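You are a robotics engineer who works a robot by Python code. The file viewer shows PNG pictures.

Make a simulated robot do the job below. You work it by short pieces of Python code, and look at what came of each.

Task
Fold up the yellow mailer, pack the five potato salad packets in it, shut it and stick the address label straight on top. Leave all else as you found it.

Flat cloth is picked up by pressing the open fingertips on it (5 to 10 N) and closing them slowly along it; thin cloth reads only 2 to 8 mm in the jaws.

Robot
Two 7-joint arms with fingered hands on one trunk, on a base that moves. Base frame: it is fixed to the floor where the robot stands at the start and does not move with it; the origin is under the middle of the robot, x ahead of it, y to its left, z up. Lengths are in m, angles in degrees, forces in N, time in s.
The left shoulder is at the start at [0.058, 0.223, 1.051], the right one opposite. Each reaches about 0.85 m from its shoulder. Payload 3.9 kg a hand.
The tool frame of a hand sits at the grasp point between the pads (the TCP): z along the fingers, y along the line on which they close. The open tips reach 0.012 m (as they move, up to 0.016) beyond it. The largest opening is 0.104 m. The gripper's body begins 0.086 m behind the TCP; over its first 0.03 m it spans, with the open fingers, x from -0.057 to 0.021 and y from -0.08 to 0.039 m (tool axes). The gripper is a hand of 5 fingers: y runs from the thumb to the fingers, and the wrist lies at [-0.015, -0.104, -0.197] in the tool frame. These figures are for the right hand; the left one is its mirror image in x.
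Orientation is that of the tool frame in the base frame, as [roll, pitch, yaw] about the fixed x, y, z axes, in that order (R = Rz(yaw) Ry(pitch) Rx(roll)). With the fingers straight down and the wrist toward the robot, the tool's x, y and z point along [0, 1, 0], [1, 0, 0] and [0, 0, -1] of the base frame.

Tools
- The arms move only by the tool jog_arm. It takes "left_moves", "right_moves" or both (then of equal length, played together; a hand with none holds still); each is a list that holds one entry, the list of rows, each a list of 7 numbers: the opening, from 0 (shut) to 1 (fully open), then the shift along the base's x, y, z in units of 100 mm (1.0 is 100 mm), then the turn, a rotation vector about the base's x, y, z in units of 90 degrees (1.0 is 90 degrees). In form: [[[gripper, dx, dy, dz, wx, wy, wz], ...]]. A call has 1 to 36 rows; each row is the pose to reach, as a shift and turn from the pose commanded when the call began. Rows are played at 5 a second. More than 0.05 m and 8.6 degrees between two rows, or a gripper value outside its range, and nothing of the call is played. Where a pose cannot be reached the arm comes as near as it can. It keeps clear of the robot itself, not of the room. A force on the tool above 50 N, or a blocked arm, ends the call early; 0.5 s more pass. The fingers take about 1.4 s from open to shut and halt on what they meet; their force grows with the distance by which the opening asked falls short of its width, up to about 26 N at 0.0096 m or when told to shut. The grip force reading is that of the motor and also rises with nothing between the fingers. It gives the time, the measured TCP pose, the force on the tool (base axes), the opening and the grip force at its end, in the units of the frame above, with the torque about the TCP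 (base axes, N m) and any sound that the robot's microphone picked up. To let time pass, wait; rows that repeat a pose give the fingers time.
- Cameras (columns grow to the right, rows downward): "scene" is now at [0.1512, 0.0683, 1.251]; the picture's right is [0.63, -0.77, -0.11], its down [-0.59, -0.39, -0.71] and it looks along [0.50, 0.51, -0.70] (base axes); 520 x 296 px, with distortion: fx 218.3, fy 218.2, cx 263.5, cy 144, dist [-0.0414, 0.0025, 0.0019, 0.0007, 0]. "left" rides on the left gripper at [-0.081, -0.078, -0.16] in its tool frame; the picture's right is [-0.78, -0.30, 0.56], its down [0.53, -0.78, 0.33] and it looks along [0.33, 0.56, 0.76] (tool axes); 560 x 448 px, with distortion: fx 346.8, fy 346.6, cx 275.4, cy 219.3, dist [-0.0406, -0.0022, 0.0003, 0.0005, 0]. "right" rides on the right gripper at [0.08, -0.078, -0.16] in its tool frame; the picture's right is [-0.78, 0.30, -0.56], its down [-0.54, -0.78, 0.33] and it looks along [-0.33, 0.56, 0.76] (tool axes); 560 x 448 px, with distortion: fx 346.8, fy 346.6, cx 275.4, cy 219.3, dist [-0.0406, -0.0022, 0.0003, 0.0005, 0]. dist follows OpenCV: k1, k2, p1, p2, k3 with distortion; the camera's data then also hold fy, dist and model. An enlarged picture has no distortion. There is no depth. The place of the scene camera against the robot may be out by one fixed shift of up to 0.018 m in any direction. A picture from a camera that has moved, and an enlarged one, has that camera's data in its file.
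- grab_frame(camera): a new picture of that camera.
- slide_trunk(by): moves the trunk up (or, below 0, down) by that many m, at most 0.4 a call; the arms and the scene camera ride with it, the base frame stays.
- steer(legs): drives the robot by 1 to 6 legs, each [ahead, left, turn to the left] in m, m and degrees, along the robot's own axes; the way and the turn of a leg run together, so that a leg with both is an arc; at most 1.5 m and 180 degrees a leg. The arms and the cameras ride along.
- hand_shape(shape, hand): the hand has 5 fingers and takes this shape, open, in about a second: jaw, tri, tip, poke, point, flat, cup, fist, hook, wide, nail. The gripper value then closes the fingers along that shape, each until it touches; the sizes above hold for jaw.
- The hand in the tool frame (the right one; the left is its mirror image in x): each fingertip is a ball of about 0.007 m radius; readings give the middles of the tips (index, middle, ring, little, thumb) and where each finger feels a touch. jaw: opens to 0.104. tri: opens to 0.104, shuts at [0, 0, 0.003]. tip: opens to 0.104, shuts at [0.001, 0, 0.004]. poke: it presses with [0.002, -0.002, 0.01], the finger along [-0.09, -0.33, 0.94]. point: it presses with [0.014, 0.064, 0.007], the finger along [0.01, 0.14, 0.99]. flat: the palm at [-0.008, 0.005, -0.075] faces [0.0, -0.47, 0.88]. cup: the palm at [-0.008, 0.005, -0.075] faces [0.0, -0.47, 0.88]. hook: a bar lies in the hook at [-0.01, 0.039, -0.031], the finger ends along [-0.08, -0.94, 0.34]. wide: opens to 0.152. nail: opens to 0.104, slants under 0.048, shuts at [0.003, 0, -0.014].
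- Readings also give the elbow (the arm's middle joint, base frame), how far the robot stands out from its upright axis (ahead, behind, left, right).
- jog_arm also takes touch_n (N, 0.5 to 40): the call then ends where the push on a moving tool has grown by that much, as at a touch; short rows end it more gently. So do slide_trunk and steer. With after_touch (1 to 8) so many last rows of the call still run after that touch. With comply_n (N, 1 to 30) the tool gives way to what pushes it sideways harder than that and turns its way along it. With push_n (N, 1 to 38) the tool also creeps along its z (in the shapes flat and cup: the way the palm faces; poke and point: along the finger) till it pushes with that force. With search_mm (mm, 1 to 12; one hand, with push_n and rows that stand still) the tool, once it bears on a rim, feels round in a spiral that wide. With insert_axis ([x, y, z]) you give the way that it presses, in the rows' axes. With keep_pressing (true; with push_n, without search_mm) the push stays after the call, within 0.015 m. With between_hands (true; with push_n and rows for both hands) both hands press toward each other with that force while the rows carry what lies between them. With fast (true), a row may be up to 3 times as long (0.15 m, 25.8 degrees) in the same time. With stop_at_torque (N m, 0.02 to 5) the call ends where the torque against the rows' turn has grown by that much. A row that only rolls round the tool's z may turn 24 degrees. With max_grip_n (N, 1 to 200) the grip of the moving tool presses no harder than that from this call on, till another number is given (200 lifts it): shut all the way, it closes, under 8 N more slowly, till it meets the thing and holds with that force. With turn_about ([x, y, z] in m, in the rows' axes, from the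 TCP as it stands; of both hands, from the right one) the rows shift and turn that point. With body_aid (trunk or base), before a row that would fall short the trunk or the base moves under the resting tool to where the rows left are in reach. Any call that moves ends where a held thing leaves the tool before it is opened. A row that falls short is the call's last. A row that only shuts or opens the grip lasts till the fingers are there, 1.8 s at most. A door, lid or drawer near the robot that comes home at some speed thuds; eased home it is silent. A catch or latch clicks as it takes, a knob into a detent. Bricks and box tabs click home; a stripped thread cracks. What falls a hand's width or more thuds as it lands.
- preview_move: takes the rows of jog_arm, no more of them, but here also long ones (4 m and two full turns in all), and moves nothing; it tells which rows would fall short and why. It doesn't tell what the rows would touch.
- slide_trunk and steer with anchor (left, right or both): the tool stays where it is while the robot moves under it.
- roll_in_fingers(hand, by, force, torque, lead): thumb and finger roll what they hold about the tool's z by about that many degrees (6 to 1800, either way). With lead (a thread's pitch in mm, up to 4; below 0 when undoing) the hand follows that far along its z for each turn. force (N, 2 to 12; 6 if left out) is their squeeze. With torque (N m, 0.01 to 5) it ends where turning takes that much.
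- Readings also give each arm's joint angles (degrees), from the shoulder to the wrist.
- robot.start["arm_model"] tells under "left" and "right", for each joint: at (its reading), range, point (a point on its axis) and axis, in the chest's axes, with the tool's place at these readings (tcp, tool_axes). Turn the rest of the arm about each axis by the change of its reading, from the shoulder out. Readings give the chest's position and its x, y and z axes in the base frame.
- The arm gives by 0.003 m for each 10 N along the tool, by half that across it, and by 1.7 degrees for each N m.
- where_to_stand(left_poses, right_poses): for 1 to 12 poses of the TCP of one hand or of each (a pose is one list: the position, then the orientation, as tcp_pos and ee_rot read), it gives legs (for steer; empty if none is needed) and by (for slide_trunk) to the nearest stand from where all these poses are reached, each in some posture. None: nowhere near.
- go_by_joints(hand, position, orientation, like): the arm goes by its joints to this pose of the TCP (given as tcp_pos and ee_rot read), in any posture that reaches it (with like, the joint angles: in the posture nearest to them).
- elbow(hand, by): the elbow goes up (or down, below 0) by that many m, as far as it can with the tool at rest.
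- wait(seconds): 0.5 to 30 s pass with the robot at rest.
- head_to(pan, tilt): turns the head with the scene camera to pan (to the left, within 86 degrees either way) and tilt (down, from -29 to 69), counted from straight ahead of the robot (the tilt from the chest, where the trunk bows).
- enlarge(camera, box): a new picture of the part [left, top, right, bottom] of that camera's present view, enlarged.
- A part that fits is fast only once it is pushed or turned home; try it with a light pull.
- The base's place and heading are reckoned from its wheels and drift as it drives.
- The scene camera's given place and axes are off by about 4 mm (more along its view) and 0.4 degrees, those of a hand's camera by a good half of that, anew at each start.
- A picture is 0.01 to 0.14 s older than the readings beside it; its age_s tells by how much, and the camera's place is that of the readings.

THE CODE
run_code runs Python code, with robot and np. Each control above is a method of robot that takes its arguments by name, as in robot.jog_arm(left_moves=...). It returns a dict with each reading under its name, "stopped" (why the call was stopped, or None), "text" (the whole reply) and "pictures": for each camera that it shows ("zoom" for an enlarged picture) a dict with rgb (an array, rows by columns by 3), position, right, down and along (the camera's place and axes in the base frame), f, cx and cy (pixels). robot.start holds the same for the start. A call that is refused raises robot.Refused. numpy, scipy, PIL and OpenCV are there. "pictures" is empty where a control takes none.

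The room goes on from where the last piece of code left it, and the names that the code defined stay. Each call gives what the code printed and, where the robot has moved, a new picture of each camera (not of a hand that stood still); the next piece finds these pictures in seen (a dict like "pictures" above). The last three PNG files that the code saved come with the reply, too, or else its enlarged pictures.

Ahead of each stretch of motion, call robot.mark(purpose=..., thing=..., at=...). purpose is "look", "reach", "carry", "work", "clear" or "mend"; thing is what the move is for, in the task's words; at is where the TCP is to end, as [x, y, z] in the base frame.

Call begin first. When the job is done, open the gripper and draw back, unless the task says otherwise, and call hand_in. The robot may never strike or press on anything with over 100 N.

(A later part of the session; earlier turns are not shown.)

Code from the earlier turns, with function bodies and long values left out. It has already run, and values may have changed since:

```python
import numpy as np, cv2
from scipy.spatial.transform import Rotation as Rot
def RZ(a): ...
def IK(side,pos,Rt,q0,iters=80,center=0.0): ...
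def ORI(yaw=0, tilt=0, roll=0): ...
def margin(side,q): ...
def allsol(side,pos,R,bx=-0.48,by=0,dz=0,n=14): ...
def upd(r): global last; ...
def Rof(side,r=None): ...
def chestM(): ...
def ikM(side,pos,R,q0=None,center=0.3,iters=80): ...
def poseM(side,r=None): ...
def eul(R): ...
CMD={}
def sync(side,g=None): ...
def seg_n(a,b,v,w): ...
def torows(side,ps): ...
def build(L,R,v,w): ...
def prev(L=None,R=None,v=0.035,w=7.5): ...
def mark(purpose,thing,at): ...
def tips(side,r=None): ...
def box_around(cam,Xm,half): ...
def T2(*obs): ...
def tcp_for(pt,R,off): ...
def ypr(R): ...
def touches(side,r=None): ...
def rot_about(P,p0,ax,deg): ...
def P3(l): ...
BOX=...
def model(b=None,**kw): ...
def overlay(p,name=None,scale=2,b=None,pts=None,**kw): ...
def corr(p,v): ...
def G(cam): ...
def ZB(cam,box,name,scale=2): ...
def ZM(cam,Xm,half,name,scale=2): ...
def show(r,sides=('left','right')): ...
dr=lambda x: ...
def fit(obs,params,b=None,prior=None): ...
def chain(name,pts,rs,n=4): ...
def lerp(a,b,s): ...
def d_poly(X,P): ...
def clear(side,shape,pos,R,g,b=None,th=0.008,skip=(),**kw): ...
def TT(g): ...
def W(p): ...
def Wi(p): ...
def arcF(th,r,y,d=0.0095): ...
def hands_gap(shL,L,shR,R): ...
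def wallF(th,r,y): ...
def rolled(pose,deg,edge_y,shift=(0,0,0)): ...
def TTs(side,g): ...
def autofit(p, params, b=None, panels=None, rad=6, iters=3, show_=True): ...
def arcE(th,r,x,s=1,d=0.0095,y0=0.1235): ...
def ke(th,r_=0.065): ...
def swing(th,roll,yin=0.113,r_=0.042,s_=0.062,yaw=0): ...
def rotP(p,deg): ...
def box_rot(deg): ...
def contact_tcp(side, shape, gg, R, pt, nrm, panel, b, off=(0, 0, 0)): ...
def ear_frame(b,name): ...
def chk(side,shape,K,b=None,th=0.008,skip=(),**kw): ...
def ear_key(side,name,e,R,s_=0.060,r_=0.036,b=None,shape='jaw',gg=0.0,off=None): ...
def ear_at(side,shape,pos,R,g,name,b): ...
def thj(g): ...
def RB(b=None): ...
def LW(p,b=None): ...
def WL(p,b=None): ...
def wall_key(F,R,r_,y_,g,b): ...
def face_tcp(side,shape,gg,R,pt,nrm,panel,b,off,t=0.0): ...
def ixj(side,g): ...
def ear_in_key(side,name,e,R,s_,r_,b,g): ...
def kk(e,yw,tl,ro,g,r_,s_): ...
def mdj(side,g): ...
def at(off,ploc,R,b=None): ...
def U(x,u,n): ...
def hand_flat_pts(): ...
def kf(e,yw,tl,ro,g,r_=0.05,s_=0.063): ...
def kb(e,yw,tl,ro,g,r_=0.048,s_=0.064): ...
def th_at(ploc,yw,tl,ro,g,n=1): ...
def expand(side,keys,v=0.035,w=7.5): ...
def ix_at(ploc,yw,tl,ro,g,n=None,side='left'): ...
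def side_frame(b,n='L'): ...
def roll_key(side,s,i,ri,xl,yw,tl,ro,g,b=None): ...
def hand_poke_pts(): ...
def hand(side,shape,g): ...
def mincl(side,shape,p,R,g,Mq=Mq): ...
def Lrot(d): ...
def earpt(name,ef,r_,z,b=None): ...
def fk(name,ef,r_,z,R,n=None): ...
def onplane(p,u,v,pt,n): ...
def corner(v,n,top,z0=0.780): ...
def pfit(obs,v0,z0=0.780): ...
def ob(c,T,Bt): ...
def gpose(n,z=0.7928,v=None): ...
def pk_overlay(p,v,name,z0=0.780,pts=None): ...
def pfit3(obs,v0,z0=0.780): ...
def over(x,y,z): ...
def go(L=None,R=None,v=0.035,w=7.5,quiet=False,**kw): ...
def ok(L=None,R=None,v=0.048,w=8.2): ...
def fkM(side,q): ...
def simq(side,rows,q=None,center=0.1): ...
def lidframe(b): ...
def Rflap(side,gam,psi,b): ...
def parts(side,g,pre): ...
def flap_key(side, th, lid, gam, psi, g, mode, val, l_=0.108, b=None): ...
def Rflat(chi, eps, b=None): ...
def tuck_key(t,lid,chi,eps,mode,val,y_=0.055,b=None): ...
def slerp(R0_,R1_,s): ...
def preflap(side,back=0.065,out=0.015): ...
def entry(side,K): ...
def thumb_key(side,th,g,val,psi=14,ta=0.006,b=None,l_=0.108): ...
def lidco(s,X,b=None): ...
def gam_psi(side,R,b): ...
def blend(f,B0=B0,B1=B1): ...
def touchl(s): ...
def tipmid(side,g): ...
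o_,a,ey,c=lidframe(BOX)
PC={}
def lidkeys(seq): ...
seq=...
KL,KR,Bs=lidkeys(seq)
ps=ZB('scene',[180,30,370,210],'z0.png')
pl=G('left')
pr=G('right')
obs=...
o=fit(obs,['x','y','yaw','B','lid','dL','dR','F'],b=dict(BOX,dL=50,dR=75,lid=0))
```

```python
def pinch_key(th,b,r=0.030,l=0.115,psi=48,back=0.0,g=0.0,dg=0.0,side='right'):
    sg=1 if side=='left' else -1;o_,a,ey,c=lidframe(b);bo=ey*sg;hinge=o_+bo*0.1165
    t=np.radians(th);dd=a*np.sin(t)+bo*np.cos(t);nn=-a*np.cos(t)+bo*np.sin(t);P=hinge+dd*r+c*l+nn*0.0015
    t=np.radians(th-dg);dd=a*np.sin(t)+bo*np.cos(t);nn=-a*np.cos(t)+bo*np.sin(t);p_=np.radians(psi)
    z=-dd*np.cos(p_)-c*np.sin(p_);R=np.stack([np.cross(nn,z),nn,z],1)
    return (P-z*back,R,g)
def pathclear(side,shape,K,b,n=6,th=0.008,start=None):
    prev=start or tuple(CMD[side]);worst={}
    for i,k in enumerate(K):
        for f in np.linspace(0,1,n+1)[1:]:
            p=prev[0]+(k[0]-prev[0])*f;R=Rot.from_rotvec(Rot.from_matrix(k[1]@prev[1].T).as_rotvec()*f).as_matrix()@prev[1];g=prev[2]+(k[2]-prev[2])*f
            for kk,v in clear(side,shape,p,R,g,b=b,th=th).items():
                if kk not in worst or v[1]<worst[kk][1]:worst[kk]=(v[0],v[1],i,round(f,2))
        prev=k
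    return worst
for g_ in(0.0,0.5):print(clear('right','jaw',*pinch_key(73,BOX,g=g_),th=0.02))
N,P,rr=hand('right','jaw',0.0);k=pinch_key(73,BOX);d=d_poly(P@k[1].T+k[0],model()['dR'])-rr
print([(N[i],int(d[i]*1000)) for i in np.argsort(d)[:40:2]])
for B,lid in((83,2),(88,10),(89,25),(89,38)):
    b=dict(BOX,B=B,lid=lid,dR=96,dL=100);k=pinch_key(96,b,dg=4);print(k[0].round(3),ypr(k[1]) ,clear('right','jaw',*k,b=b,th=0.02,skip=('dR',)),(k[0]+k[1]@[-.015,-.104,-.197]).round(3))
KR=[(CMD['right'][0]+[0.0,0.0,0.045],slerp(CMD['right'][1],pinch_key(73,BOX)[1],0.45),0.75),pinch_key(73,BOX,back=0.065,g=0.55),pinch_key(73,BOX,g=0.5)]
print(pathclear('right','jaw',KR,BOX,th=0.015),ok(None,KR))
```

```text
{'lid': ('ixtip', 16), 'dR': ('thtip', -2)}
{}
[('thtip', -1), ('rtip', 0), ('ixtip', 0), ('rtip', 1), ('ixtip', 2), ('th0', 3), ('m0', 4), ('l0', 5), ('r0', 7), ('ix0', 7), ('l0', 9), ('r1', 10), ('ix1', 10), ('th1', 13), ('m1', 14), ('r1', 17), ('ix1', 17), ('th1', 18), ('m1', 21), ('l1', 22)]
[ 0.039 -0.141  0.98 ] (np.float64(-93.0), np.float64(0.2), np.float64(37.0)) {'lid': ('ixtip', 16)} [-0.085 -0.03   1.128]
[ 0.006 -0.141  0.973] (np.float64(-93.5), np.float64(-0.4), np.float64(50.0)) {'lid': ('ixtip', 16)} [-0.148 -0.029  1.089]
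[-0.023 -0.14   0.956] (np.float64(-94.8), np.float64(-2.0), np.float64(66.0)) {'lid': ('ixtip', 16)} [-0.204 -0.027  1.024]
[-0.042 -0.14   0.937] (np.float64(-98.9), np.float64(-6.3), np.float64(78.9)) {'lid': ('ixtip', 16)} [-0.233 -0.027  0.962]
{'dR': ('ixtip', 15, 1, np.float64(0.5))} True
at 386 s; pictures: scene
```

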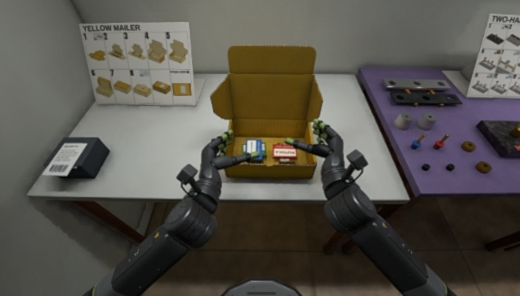

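```python
ey=lidframe(BOX)[2]
k,who,bb,info=flap_key('left',51,BOX['lid'],24,14,.88,'edge',.026,l_=0.112)
L2=(k[0]+ey*0.004,k[1],k[2]);L1b=(k[0]+ey*0.018+[-0.03,0,-0.003],slerp(CMD['left'][1],k[1],0.85),0.9);L1=(CMD['left'][0]+[0.025,0.036,0.028],slerp(CMD['left'][1],k[1],0.45),0.9)
KL=[L1,L1b,L2]
KR=[(CMD['right'][0]+[0.012,-0.006,0.048],slerp(CMD['right'][1],pinch_key(73,BOX)[1],0.5),0.75),pinch_key(73,BOX,back=0.05,g=0.55),pinch_key(73,BOX,g=0.45)]
print(pathclear('left','jaw',KL,BOX,th=0.015),pathclear('right','jaw',KR,BOX,th=0.015))
for l,r_ in zip(KL,KR):print(hands_gap('jaw',l,'jaw',r_))
assert ok(KL,KR)
mark('mend','dust flaps of the mailer',KR[-1][0])
r=go(KL,KR,v=0.03)
ps=ZB('scene',[180,30,370,210],'z0.png');pl=G('left');pr=G('right')
overlay(ps,'s.png');overlay(pl,'l.png');overlay(pr,'r.png',pts=np.array([CMD['right'][0]]))
```

```text
{'sL': ('ltip', 11, 0, np.float64(0.17)), 'tL': ('ltip', 12, 0, np.float64(0.17)), 'iL': ('ltip', 12, 0, np.float64(0.17)), 'dL': ('m1', 5, 2, np.float64(1.0))} {'dR': ('ixtip', 7, 1, np.float64(0.33))}
('thtip', 'thtip', 105)
('camtip', 'wristbase', 152)
('camtip', 'wristbase', 111)
  off left [0.0007 0.0019 0.0007] 0.5
t 388.7 stopped None
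left M [0.0244 0.0975 0.9898] [89.9, -25.1, -75.6] F [0.1 0.9 0.1] open 0.0924 grip 0.0 q [30, 12, -38, 112, -31, -75, 136]
   index [0.0516 0.1441 0.9894] thumb [0.005  0.047  0.9955]
right M [ 0.0412 -0.154   0.9797] [-74.8, -1.4, 38.6] F [ 0.1 -0.3  0.4] open 0.0472 grip 0.0 q [44, 3, -26, 100, -23, -107, 99]
   index [ 0.057  -0.1818  0.9797] thumb [ 0.0354 -0.1237  0.9775]
at 389 s; pictures: scene, right, left, s.png, l.png, r.png
```

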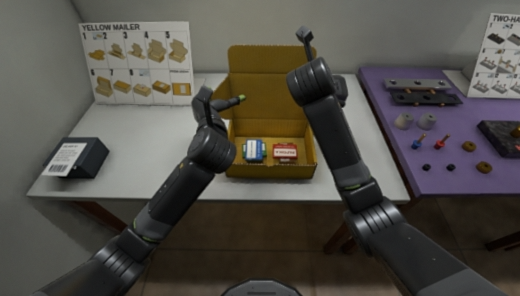

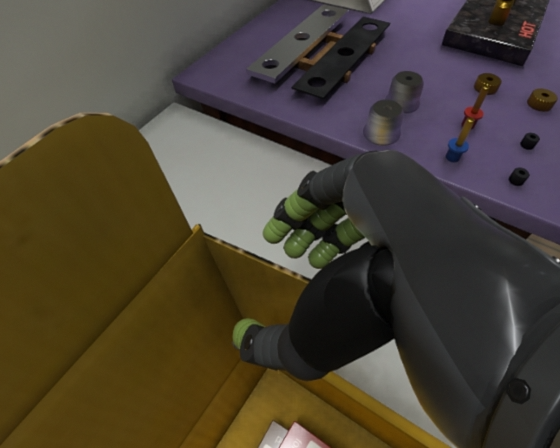

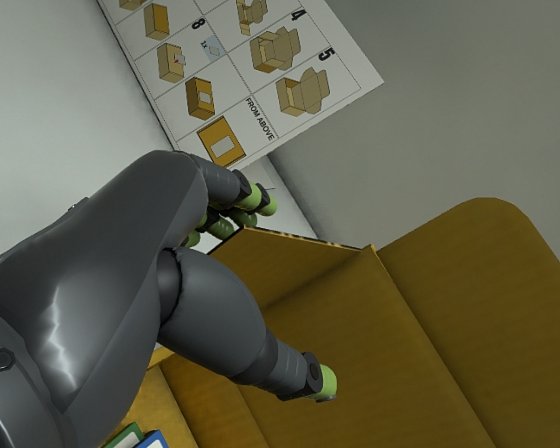

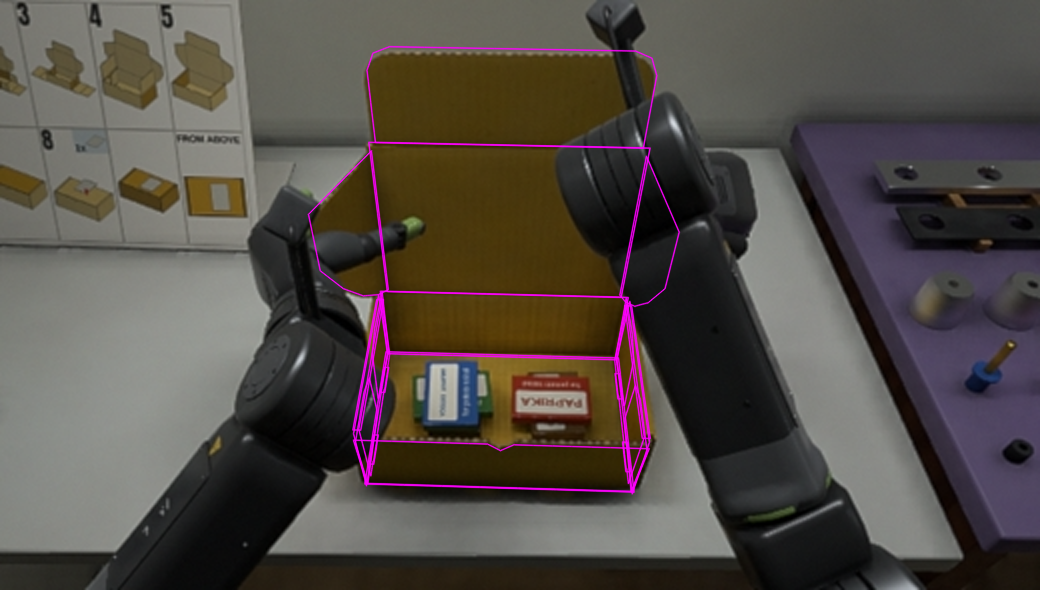

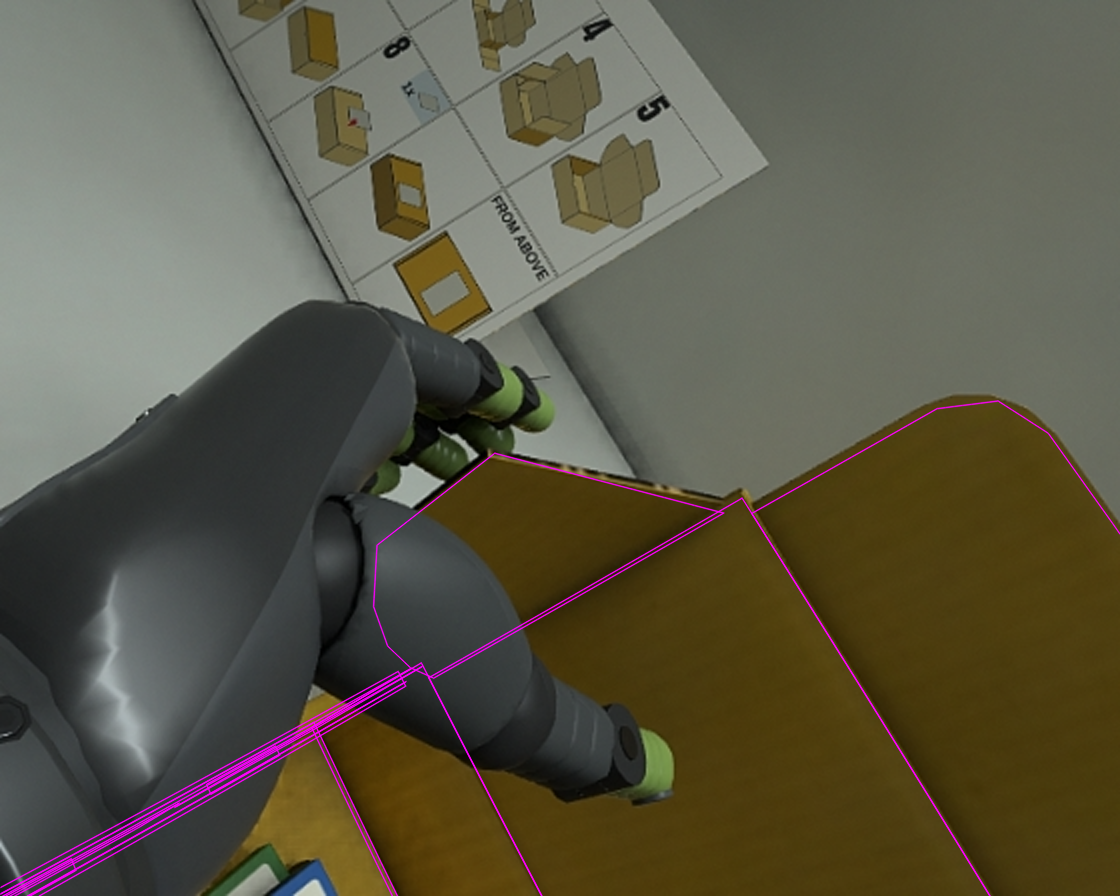

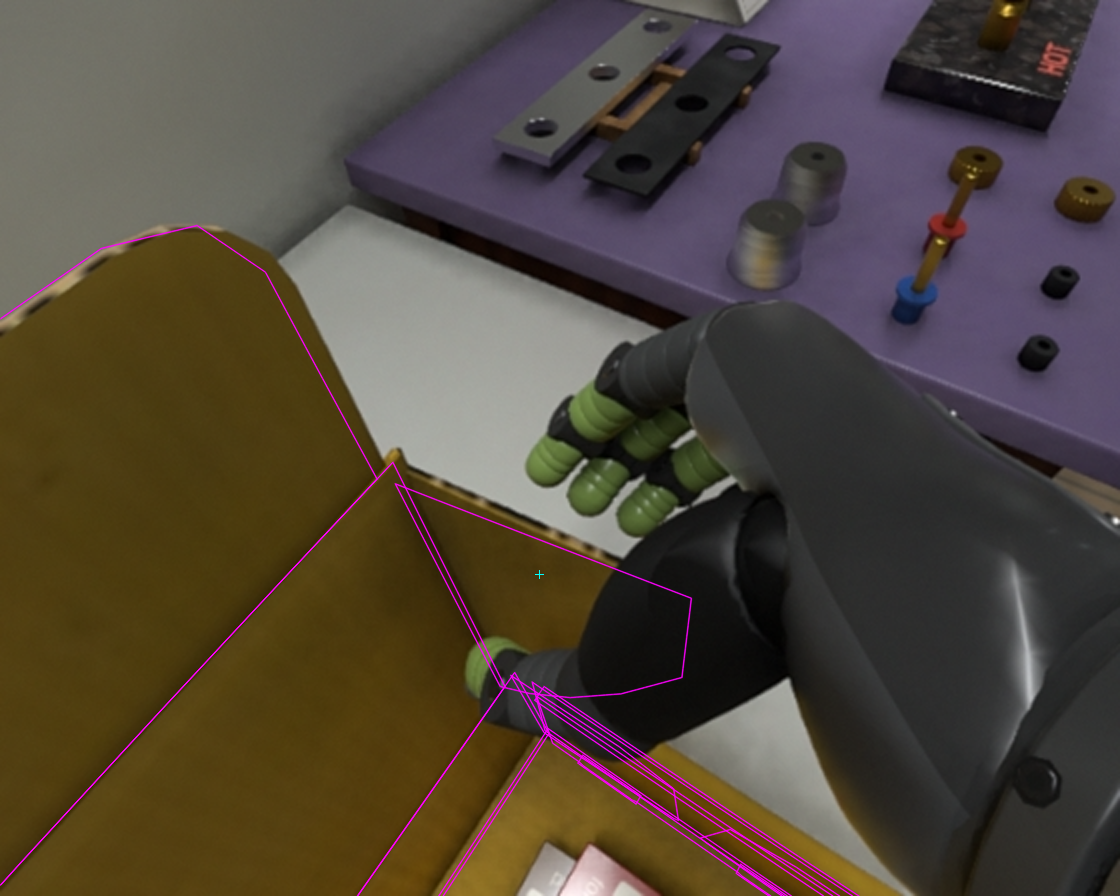

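```python
o_,a,ey,c=lidframe(BOX);hR=o_-ey*0.118
def rotk(k,pt,ax,deg):
    Q=Rot.from_rotvec(np.array(ax)/np.linalg.norm(ax)*np.radians(deg)).as_matrix();return (pt+Q@(k[0]-pt),Q@k[1])+tuple(k[2:])
k0=(CMD['right'][0]-ey*0.0015,CMD['right'][1],0.0)
sgn=-1 if np.cross(c,a)@ey<0 else 1
print(sgn,lidco('right',rotk(k0,hR,c,sgn*23)[0]))
KR=[k0+(1,)]+[rotk(k0,hR,c,sgn*d)+(2,) for d in(5,10,16,22)]
KL=[(CMD['left'][0]-ey*0.005,CMD['left'][1],.88,1)]
for th,gam,g_,mode,val,off,n in((62,26,.88,'edge',.027,.005,2),(74,31,.9,'tip',.045,.004,2),(87,37,.9,'tip',.044,.003,2),(100,43,.9,'tip',.044,.003,2)):
    k,who,bb,info=flap_key('left',th,BOX['lid'],gam,14,g_,mode,val,l_=0.114);KL.append((k[0]-ey*off,k[1],k[2],n))
for l,r_ in zip(KL,KR):print(hands_gap('jaw',l,'jaw',r_))
P_,a_=build(KL,KR,0.035,7.5);pv=robot.preview_move(**a_);print(pv['text'][:600])
```

```text
-1 [0.03, -0.0, 0.115]
('camtip', 'wristbase', 108)
('camtip', 'wristbase', 84)
('camtip', 'wristbase', 76)
('camtip', 'wristbase', 76)
('thtip', 'wrist0', 65)
every row is in reach
left fingertips at the last pose, as now bent (base frame): [[0.622, 0.317, 0.997], [0.618, 0.315, 0.981], [0.611, 0.315, 0.965], [0.592, 0.317, 0.953], [0.587, 0.216, 1.01]]
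right fingertips at the last pose, as now bent (base frame): [[0.743, 0.082, 0.981], [0.73, 0.079, 0.97], [0.715, 0.073, 0.963], [0.698, 0.065, 0.964], [0.717, 0.139, 0.977]]
at 389 s; pictures: scene
```

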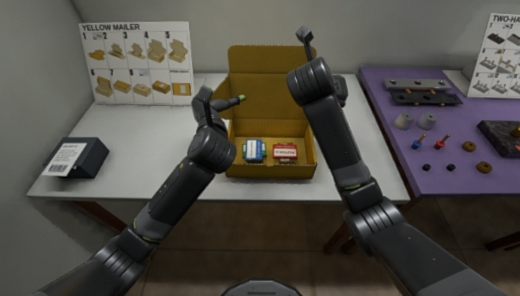

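```python
KR=[k0+(1,),k0+(3,)]+KR[1:]
KL=[(CMD['left'][0]-ey*0.001,CMD['left'][1],.88,1),KL[0][:3]+(3,)]+KL[1:]
mark('work','dust flaps of the mailer',KR[-1][0])
r=go(KL,KR)
ps=ZB('scene',[180,30,370,210],'z0.png');pl=G('left');pr=G('right')
overlay(ps,'s.png',dL=100,dR=95);overlay(pl,'l.png',dL=100,dR=95);overlay(pr,'r.png',dL=100,dR=95)
for s in('left','right'):
    print(s,[lidco(s,X) for X in tips(s)],touchl(s))
```

```text
off right [0.0014 0.0014 0.0007] 0.5
t 391.5 stopped None
left M [-0.0079  0.0537  0.9999] [89.8, -43.6, -75.6] F [-0.7  2.2  0.1] open 0.0932 grip 0.0 q [28, 18, -38, 120, -14, -66, 132]
   index [0.0327 0.0898 0.9959] thumb [-0.0427  0.0122  1.0089]
right M [ 0.0403 -0.142   0.9804] [-95.4, 1.0, 38.2] F [-0.9 -2.3  2.2] open 0.0001 grip 26.4 q [49, -8, -27, 85, -42, -115, 112]
   index [ 0.048  -0.1473  0.9809] thumb [ 0.0436 -0.1339  0.9785]
   touch left [[0.0321, 0.0846, 0.9955], [0.0289, 0.0848, 0.9793], None, None, None]
   touch right [[0.0487, -0.1438, 0.9812], [0.0352, -0.1409, 0.9726], [0.0201, -0.1382, 0.9627], [0.0001, -0.1333, 0.9637], [0.0434, -0.1394, 0.9797]]
left [[0.042, -0.0, 0.13], [0.045, -0.0, 0.113], [0.051, 0.003, 0.098], [0.067, 0.011, 0.084], [0.117, -0.079, 0.138]] [[0.043, -0.006, 0.13], [0.045, -0.005, 0.114]]
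right [[0.021, 0.004, 0.117], [0.035, 0.002, 0.107], [0.049, 0.001, 0.097], [0.068, -0.003, 0.096], [0.025, -0.009, 0.114]] [[0.02, 0.001, 0.117], [0.033, -0.002, 0.108], [0.048, -0.004, 0.097], [0.068, -0.009, 0.096], [0.026, -0.004, 0.115]]
at 392 s; pictures: scene, right, left, s.png, l.png, r.png
```

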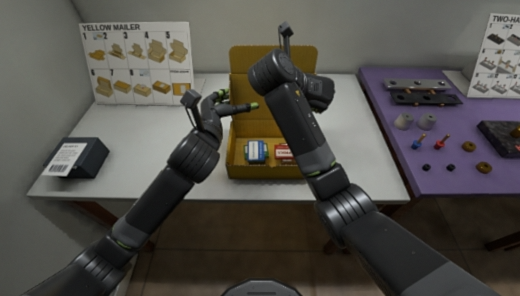

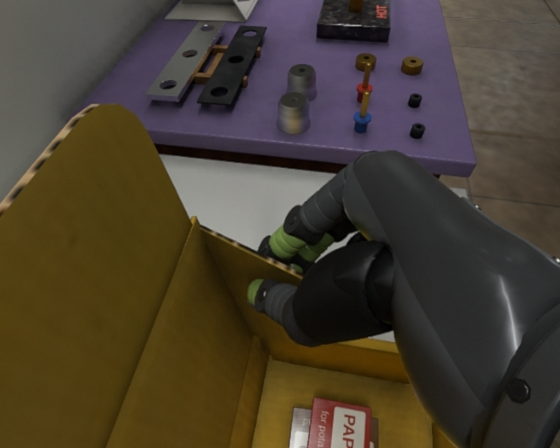

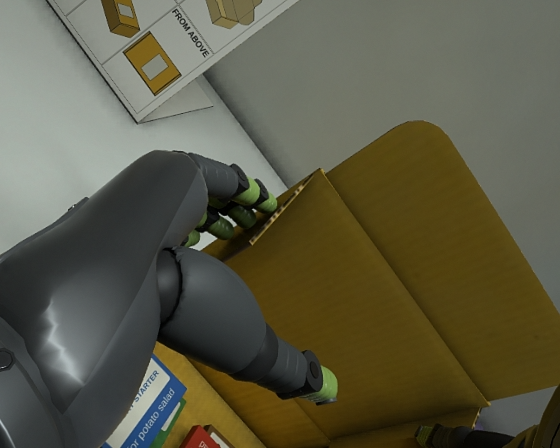

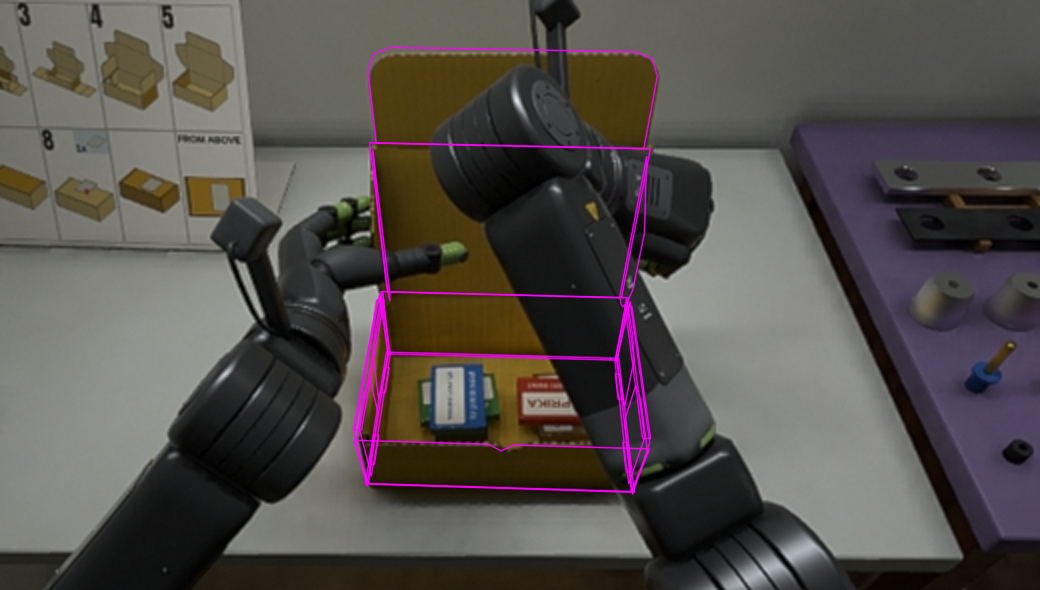

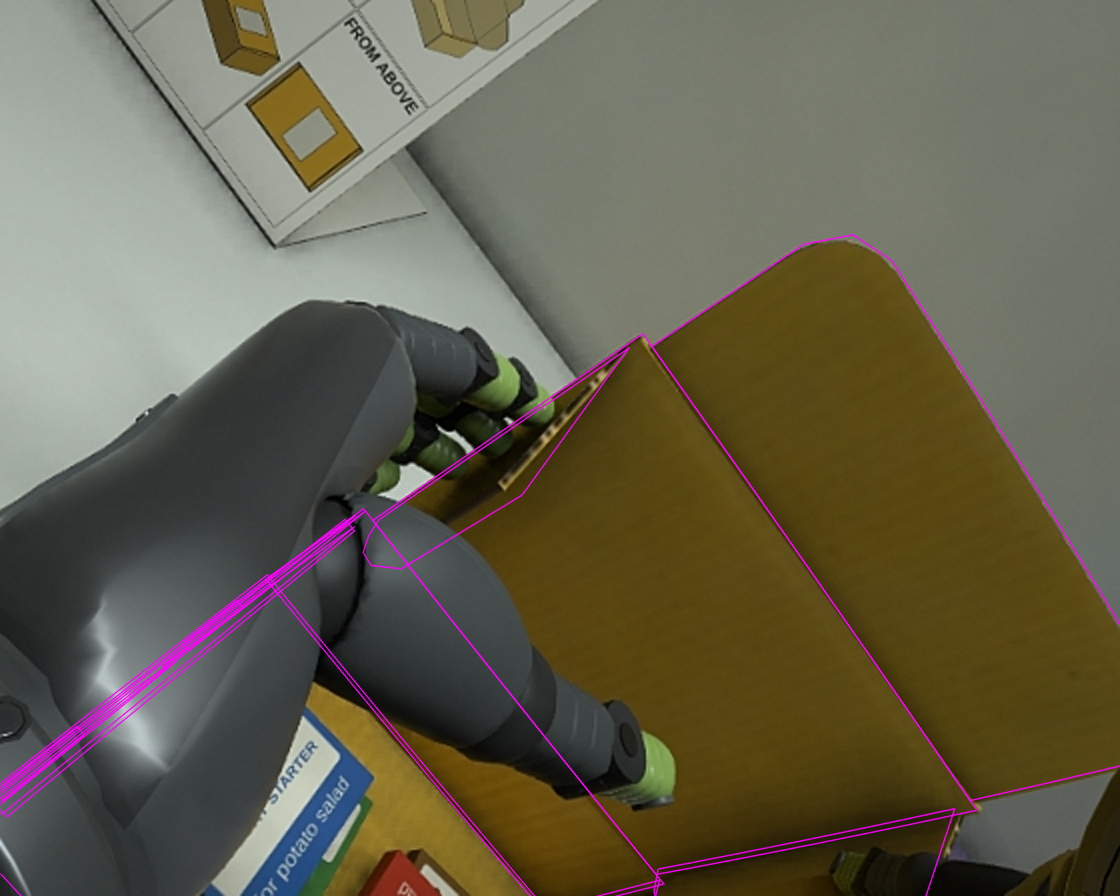

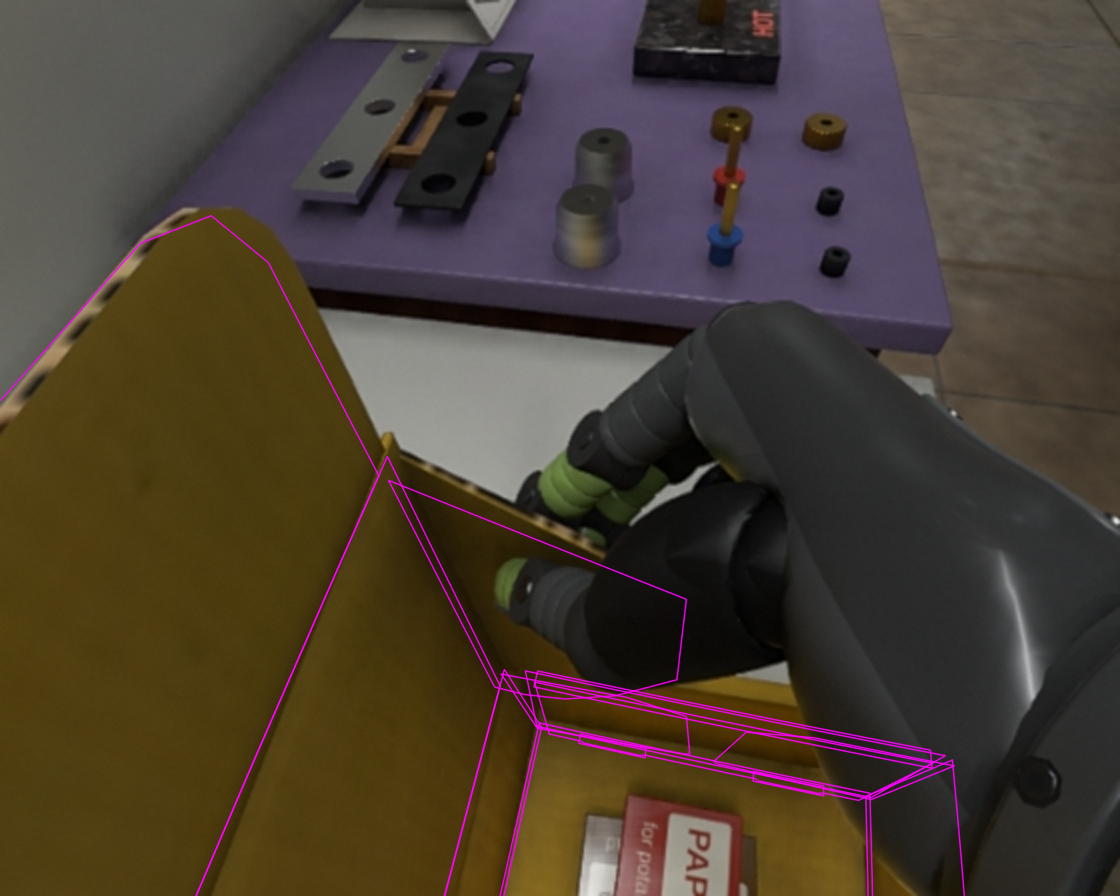

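```python
BOX.update(y=BOX['y']-0.002,dL=96,dR=100)
def Tl(b):
    o_,a,ey,c=lidframe(b);return o_,np.stack([a,ey,c],1)
o0,Q0=Tl(BOX);pR=Q0.T@(CMD['right'][0]-o0);RR=Q0.T@CMD['right'][1]
PL=Q0.T@(CMD['left'][0]+CMD['left'][1]@tipmid('left',.9)-o0);print(pR,PL)
KL=[];KR=[];Bs=[]
for B,lid,gL,psi,din,da,n in((83,5,43.5,14,.003,0,2),(87,9,44,14,.005,-.001,2),(88.5,17,45,13,.005,-.002,2),(88.5,26,45,12,.005,-.003,2),(88.5,34,46,11,.005,-.004,2),(88.5,41.5,47,10,.004,-.004,2)):
    b=dict(BOX,B=B,lid=lid);o1,Q1=Tl(b);Bs.append(b)
    KR.append((o1+Q1@pR,Q1@RR,0.0,n));R=Rflap('left',gL,psi,b);P=o1+Q1@(PL+[da,-din,0]);KL.append((P-R@tipmid('left',.9),R,.9,n))
    print(KL[-1][0].round(3),KR[-1][0].round(3),hands_gap('jaw',KL[-1],'jaw',KR[-1]),clear('left','jaw',*KL[-1][:3],b=b,th=0.015,skip=('dL',)),clear('right','jaw',*KR[-1][:3],b=b,th=0.015,skip=('dR',)))
assert ok(KL,KR)
mark('work','lid of the mailer',KR[-1][0])
r=go(KL,KR)
ps=ZB('scene',[180,30,370,210],'z0.png');pl=G('left');pr=G('right')
overlay(ps,'s.png',b=Bs[-1]);overlay(pl,'l.png',b=Bs[-1]);overlay(pr,'r.png',b=Bs[-1])
```

```text
[ 0.03005742 -0.11488004  0.11499724] [0.04362538 0.11607852 0.1224289 ]
[-0.014  0.049  0.999] [ 0.033 -0.143  0.979] ('thtip', 'wrist0', 61) {} {}
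[-0.036  0.048  0.993] [ 0.012 -0.143  0.975] ('thtip', 'wrist0', 54) {} {}
[-0.056  0.049  0.982] [-0.008 -0.142  0.966] ('thtip', 'wrist0', 49) {} {}
[-0.071  0.05   0.968] [-0.024 -0.142  0.955] ('thtip', 'wrist0', 46) {} {}
[-0.083  0.051  0.955] [-0.036 -0.142  0.944] ('thtip', 'wrist0', 46) {} {}
[-0.094  0.053  0.941] [-0.045 -0.142  0.931] ('thtip', 'wrist0', 47) {} {}
  off left [-0.0025  0.004   0.0008] 0.4
  off right [-0.0029  0.0007  0.0037] 0.7
t 394.6 stopped None
left M [-0.0962  0.0565  0.9415] [89.4, -47.2, -79.7] F [-0.5  2.1 -0.6] open 0.094 grip 0.0 q [9, 25, -40, 128, -30, -52, 141]
   index [-0.0529  0.0896  0.94  ] thumb [-0.1343  0.0177  0.9484]
right M [-0.0481 -0.1409  0.9352] [-116.0, -21.0, 81.9] F [-2.1 -1.4  5.5] open 0.0001 grip 26.3 q [23, 8, -49, 105, -63, -100, 158]
   index [-0.043  -0.1464  0.9404] thumb [-0.0444 -0.1329  0.936 ]
   touch left [[-0.0529, 0.0848, 0.9402], None, None, None, None]
   touch right [[-0.0424, -0.1419, 0.9402], [-0.0454, -0.1398, 0.9235], [-0.0501, -0.1358, 0.9088], None, [-0.0458, -0.139, 0.9361]]
at 395 s; pictures: scene, right, left, s.png, l.png, r.png
```

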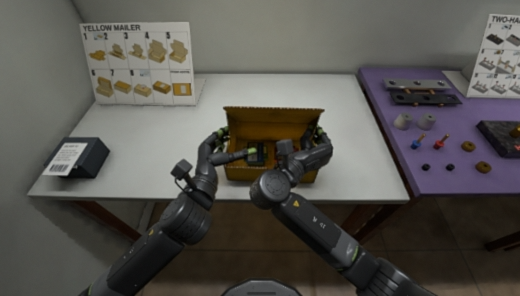

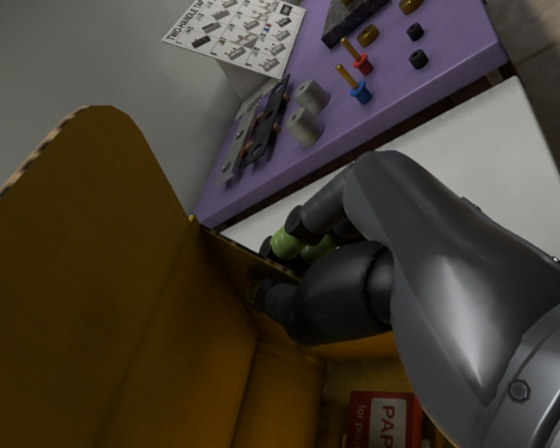

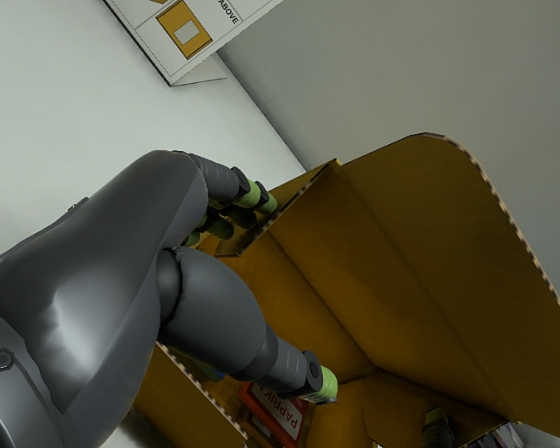

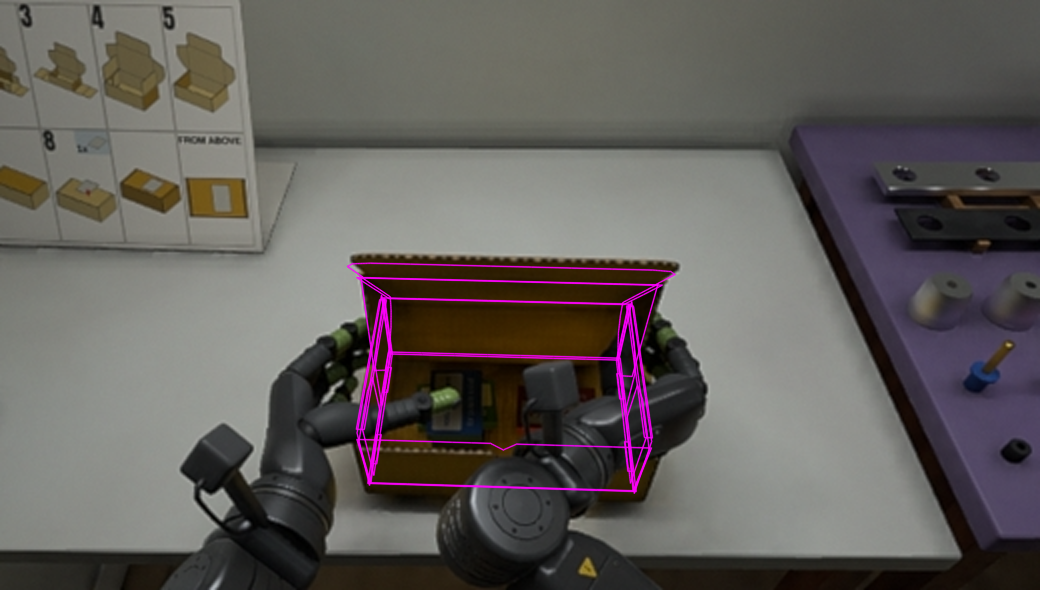

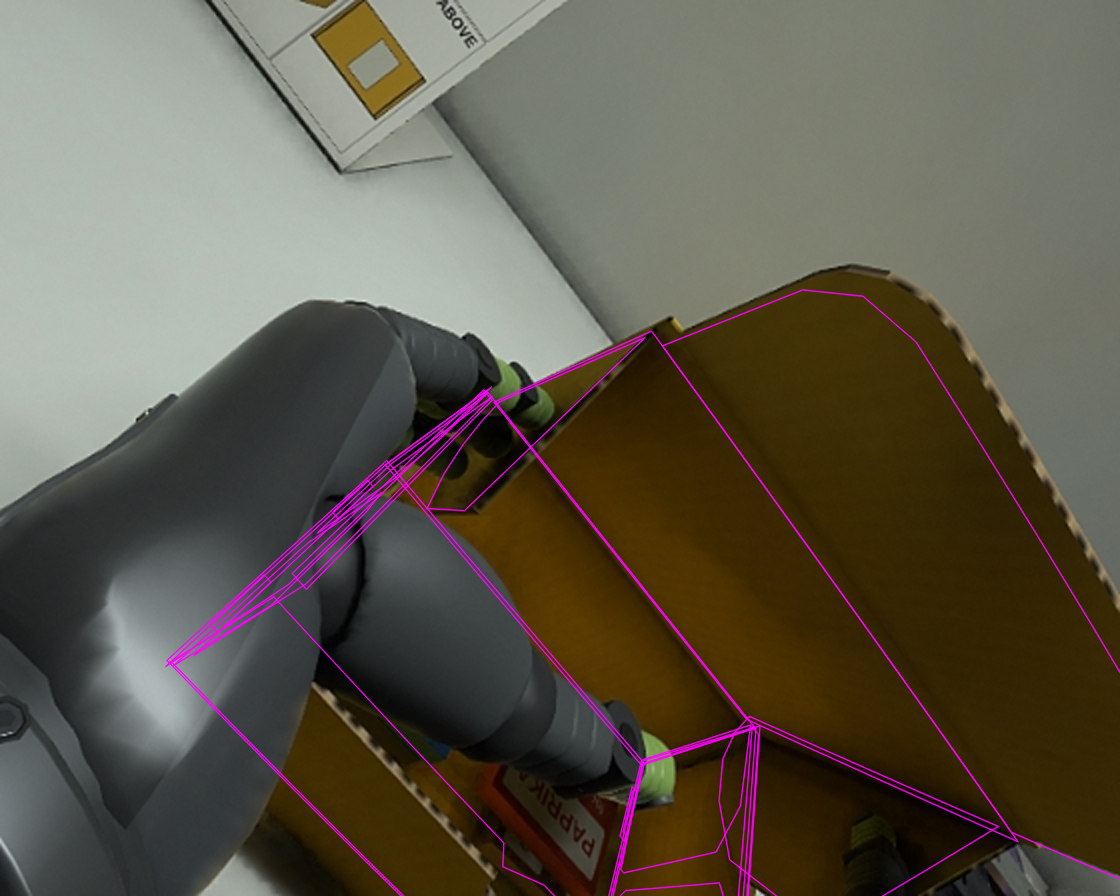

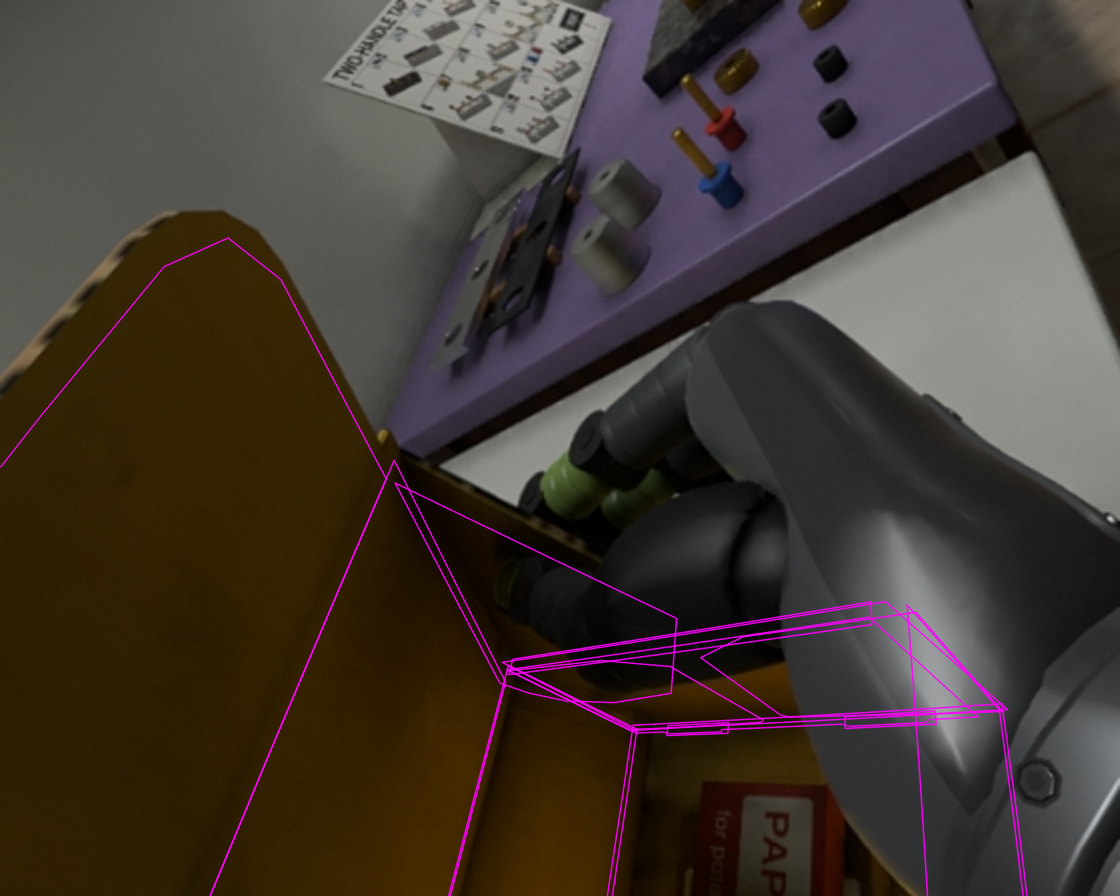

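```python
ps=ZB('scene',[180,30,370,210],'z0.png');pl=G('left');pr=G('right')
obs=[(ps,(367,493),'front',0),(ps,(643,501),'front',6),(ps,(360,448),'front',1),
(pl,(674,320),'lid',1),(pl,(479,511),'dL',5),(pl,(1041,846),'lid',2),(pl,(747,733),'lid',3),(pr,(385,433),'lid',2),(pr,(642,750),'back',3)]
o=fit(obs[:-1],['x','y','yaw','B','lid','dL','F'],b=Bs[-1]);b=dict(Bs[-1],**o)
overlay(ps,'s.png',b=b)
z1=ZB('left',[150,150,350,310],'z1.png');z2=ZB('left',[320,330,540,448],'z2.png')
```

```text
{'x': -0.0403, 'y': -0.0294, 'yaw': -1.6177, 'B': 86.874, 'lid': 39.4847, 'dL': 95.4556, 'F': 86.7999} res [ 1.4 -0.3 -3.   0.7 -1.4 -0.2 -0.5  3.   0.1 -0.1 -0.6  0.6  0.6  1.8
 -2.3  1.1]
at 395 s; pictures: s.png, z1.png, z2.png
```

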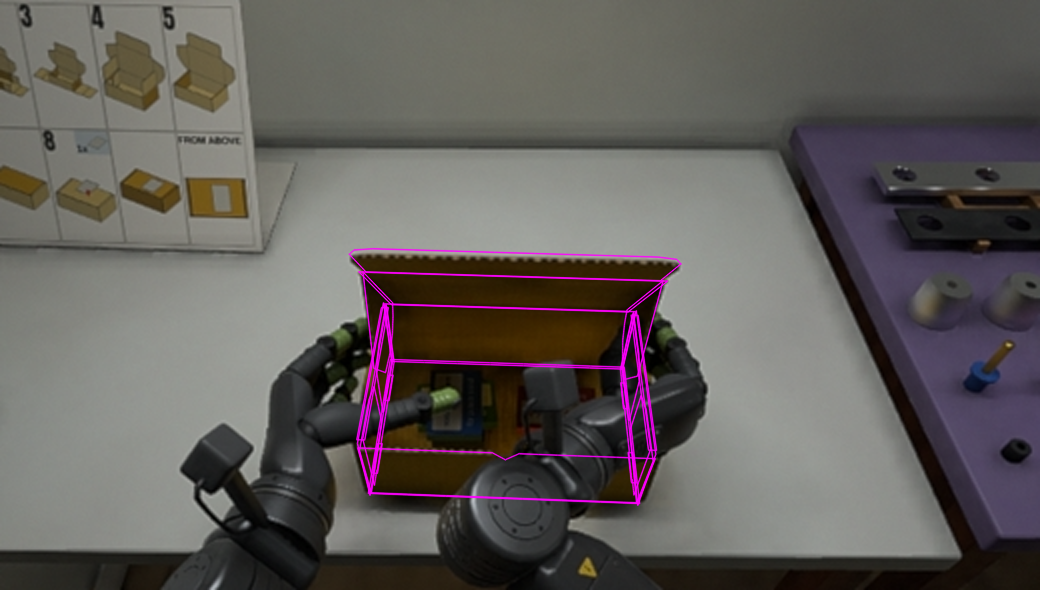

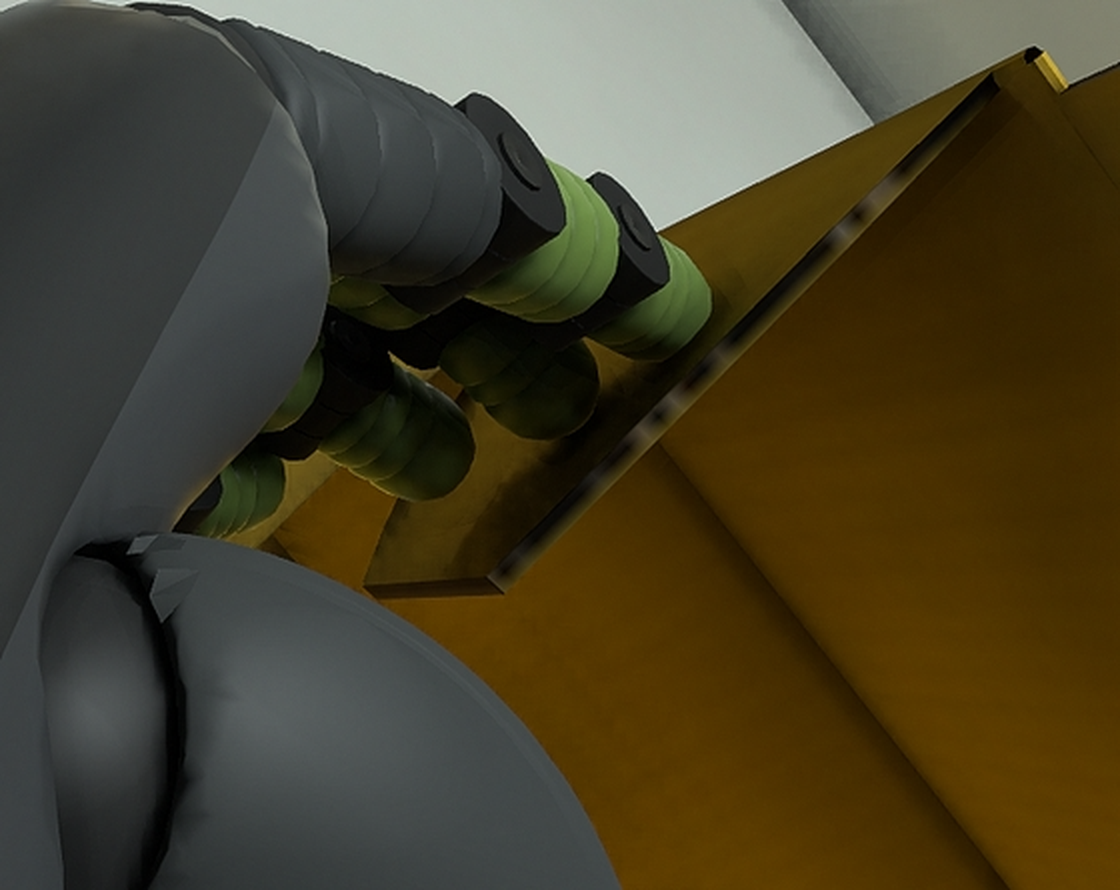

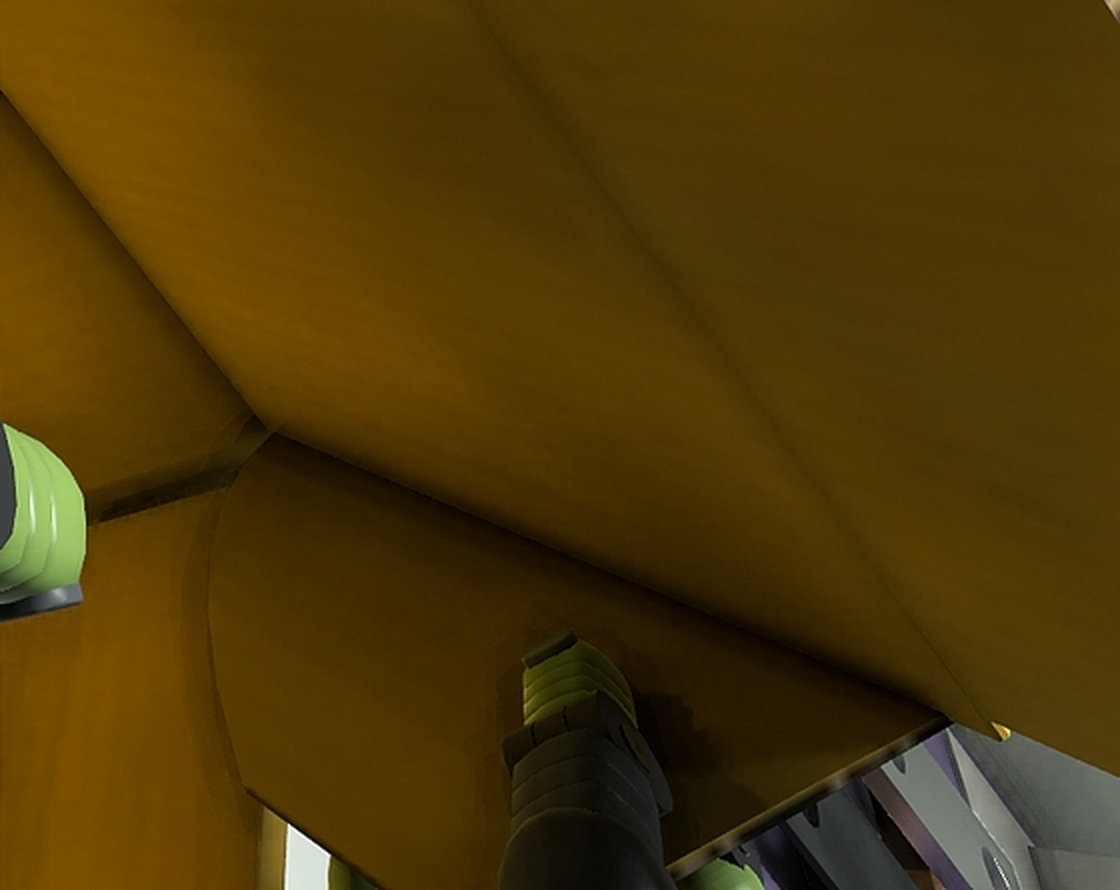

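```python
BOX.update(b);BOX['dR']=98
bb=dict(BOX,lid=46,dL=89,dR=89,B=86)
SH=np.array([-0.53,0.225,1.157]);Rlab=ORI(0,88,0)
ang=lambda A,B_:np.degrees(Rot.from_matrix(A@B_.T).magnitude())
N,P,rr=hand('left','jaw',0.0);Qb=model(bb)['back']+RZ(np.radians(bb['yaw']))@np.array([0.003,0,0])
states=[model(bb,lid=l_,tuck=t_) for l_,t_ in((40,0),(48,50),(55,100))]
res=[]
exb=RZ(np.radians(bb['yaw']))@np.array([1.,0,0])
for yaw in(-100,-90,-80,-70,-60):
  for tilt in(0,20,35,50,65):
    for roll in(-20,0,20,35):
      for yl in(0.07,0.09,0.105):
        R=ORI(yaw,tilt,roll);p0=LW([0.1,yl,0.0],bb) if False else np.array([bb['x'],bb['y'],0])+RZ(np.radians(bb['yaw']))@np.array([0.1,yl,0.845])
        X=P@R.T+p0
        for d in np.arange(0.04,-0.02,-0.001):
            ds_=d_poly(X+exb*d,Qb)-rr
            if ds_.min()<=0.0005:break
        who=N[ds_.argmin()];p=p0+exb*d;X=X+exb*d
        W=p+R@np.array([0.015,-.104,-.197]);dw=np.linalg.norm(W-SH)
        if dw>0.615:continue
        cl=min((d_poly(X,m[k])-rr).min() for m in states for k in('lid','tuck','dL','sL'))
        tb=(X[:,2]-rr).min()-0.78
        cpt=X[ds_.argmin()]
        res.append((round(ang(R,CMD['left'][1])+ang(R,Rlab)),yaw,tilt,roll,yl,who,round(cl,3),round(tb,3),round(dw,3),(cpt-[bb['x'],bb['y'],0]).round(3).tolist()))
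for x in sorted([x for x in res if x[6]>0.004 and x[7]>0.01])[:40]:print(x)
```

```text
(168, -60, 50, -20, 0.07, 'th2', np.float64(0.005), np.float64(0.05), np.float64(0.608), [0.104, 0.125, 0.858])
(185, -60, 35, -20, 0.09, 'th1', np.float64(0.005), np.float64(0.05), np.float64(0.596), [0.1, 0.128, 0.862])
(185, -60, 35, -20, 0.105, 'th1', np.float64(0.005), np.float64(0.05), np.float64(0.589), [0.099, 0.125, 0.849])
(189, -70, 50, 0, 0.09, 'th1', np.float64(0.005), np.float64(0.049), np.float64(0.607), [0.1, 0.125, 0.847])
(204, -60, 20, -20, 0.105, 'th1', np.float64(0.006), np.float64(0.05), np.float64(0.6), [0.1, 0.124, 0.855])
(211, -70, 35, 20, 0.09, 'th1', np.float64(0.005), np.float64(0.051), np.float64(0.568), [0.101, 0.127, 0.86])
(219, -70, 20, 0, 0.105, 'th1', np.float64(0.005), np.float64(0.052), np.float64(0.579), [0.1, 0.124, 0.855])
at 395 s; pictures: none, as the robot has not moved
```

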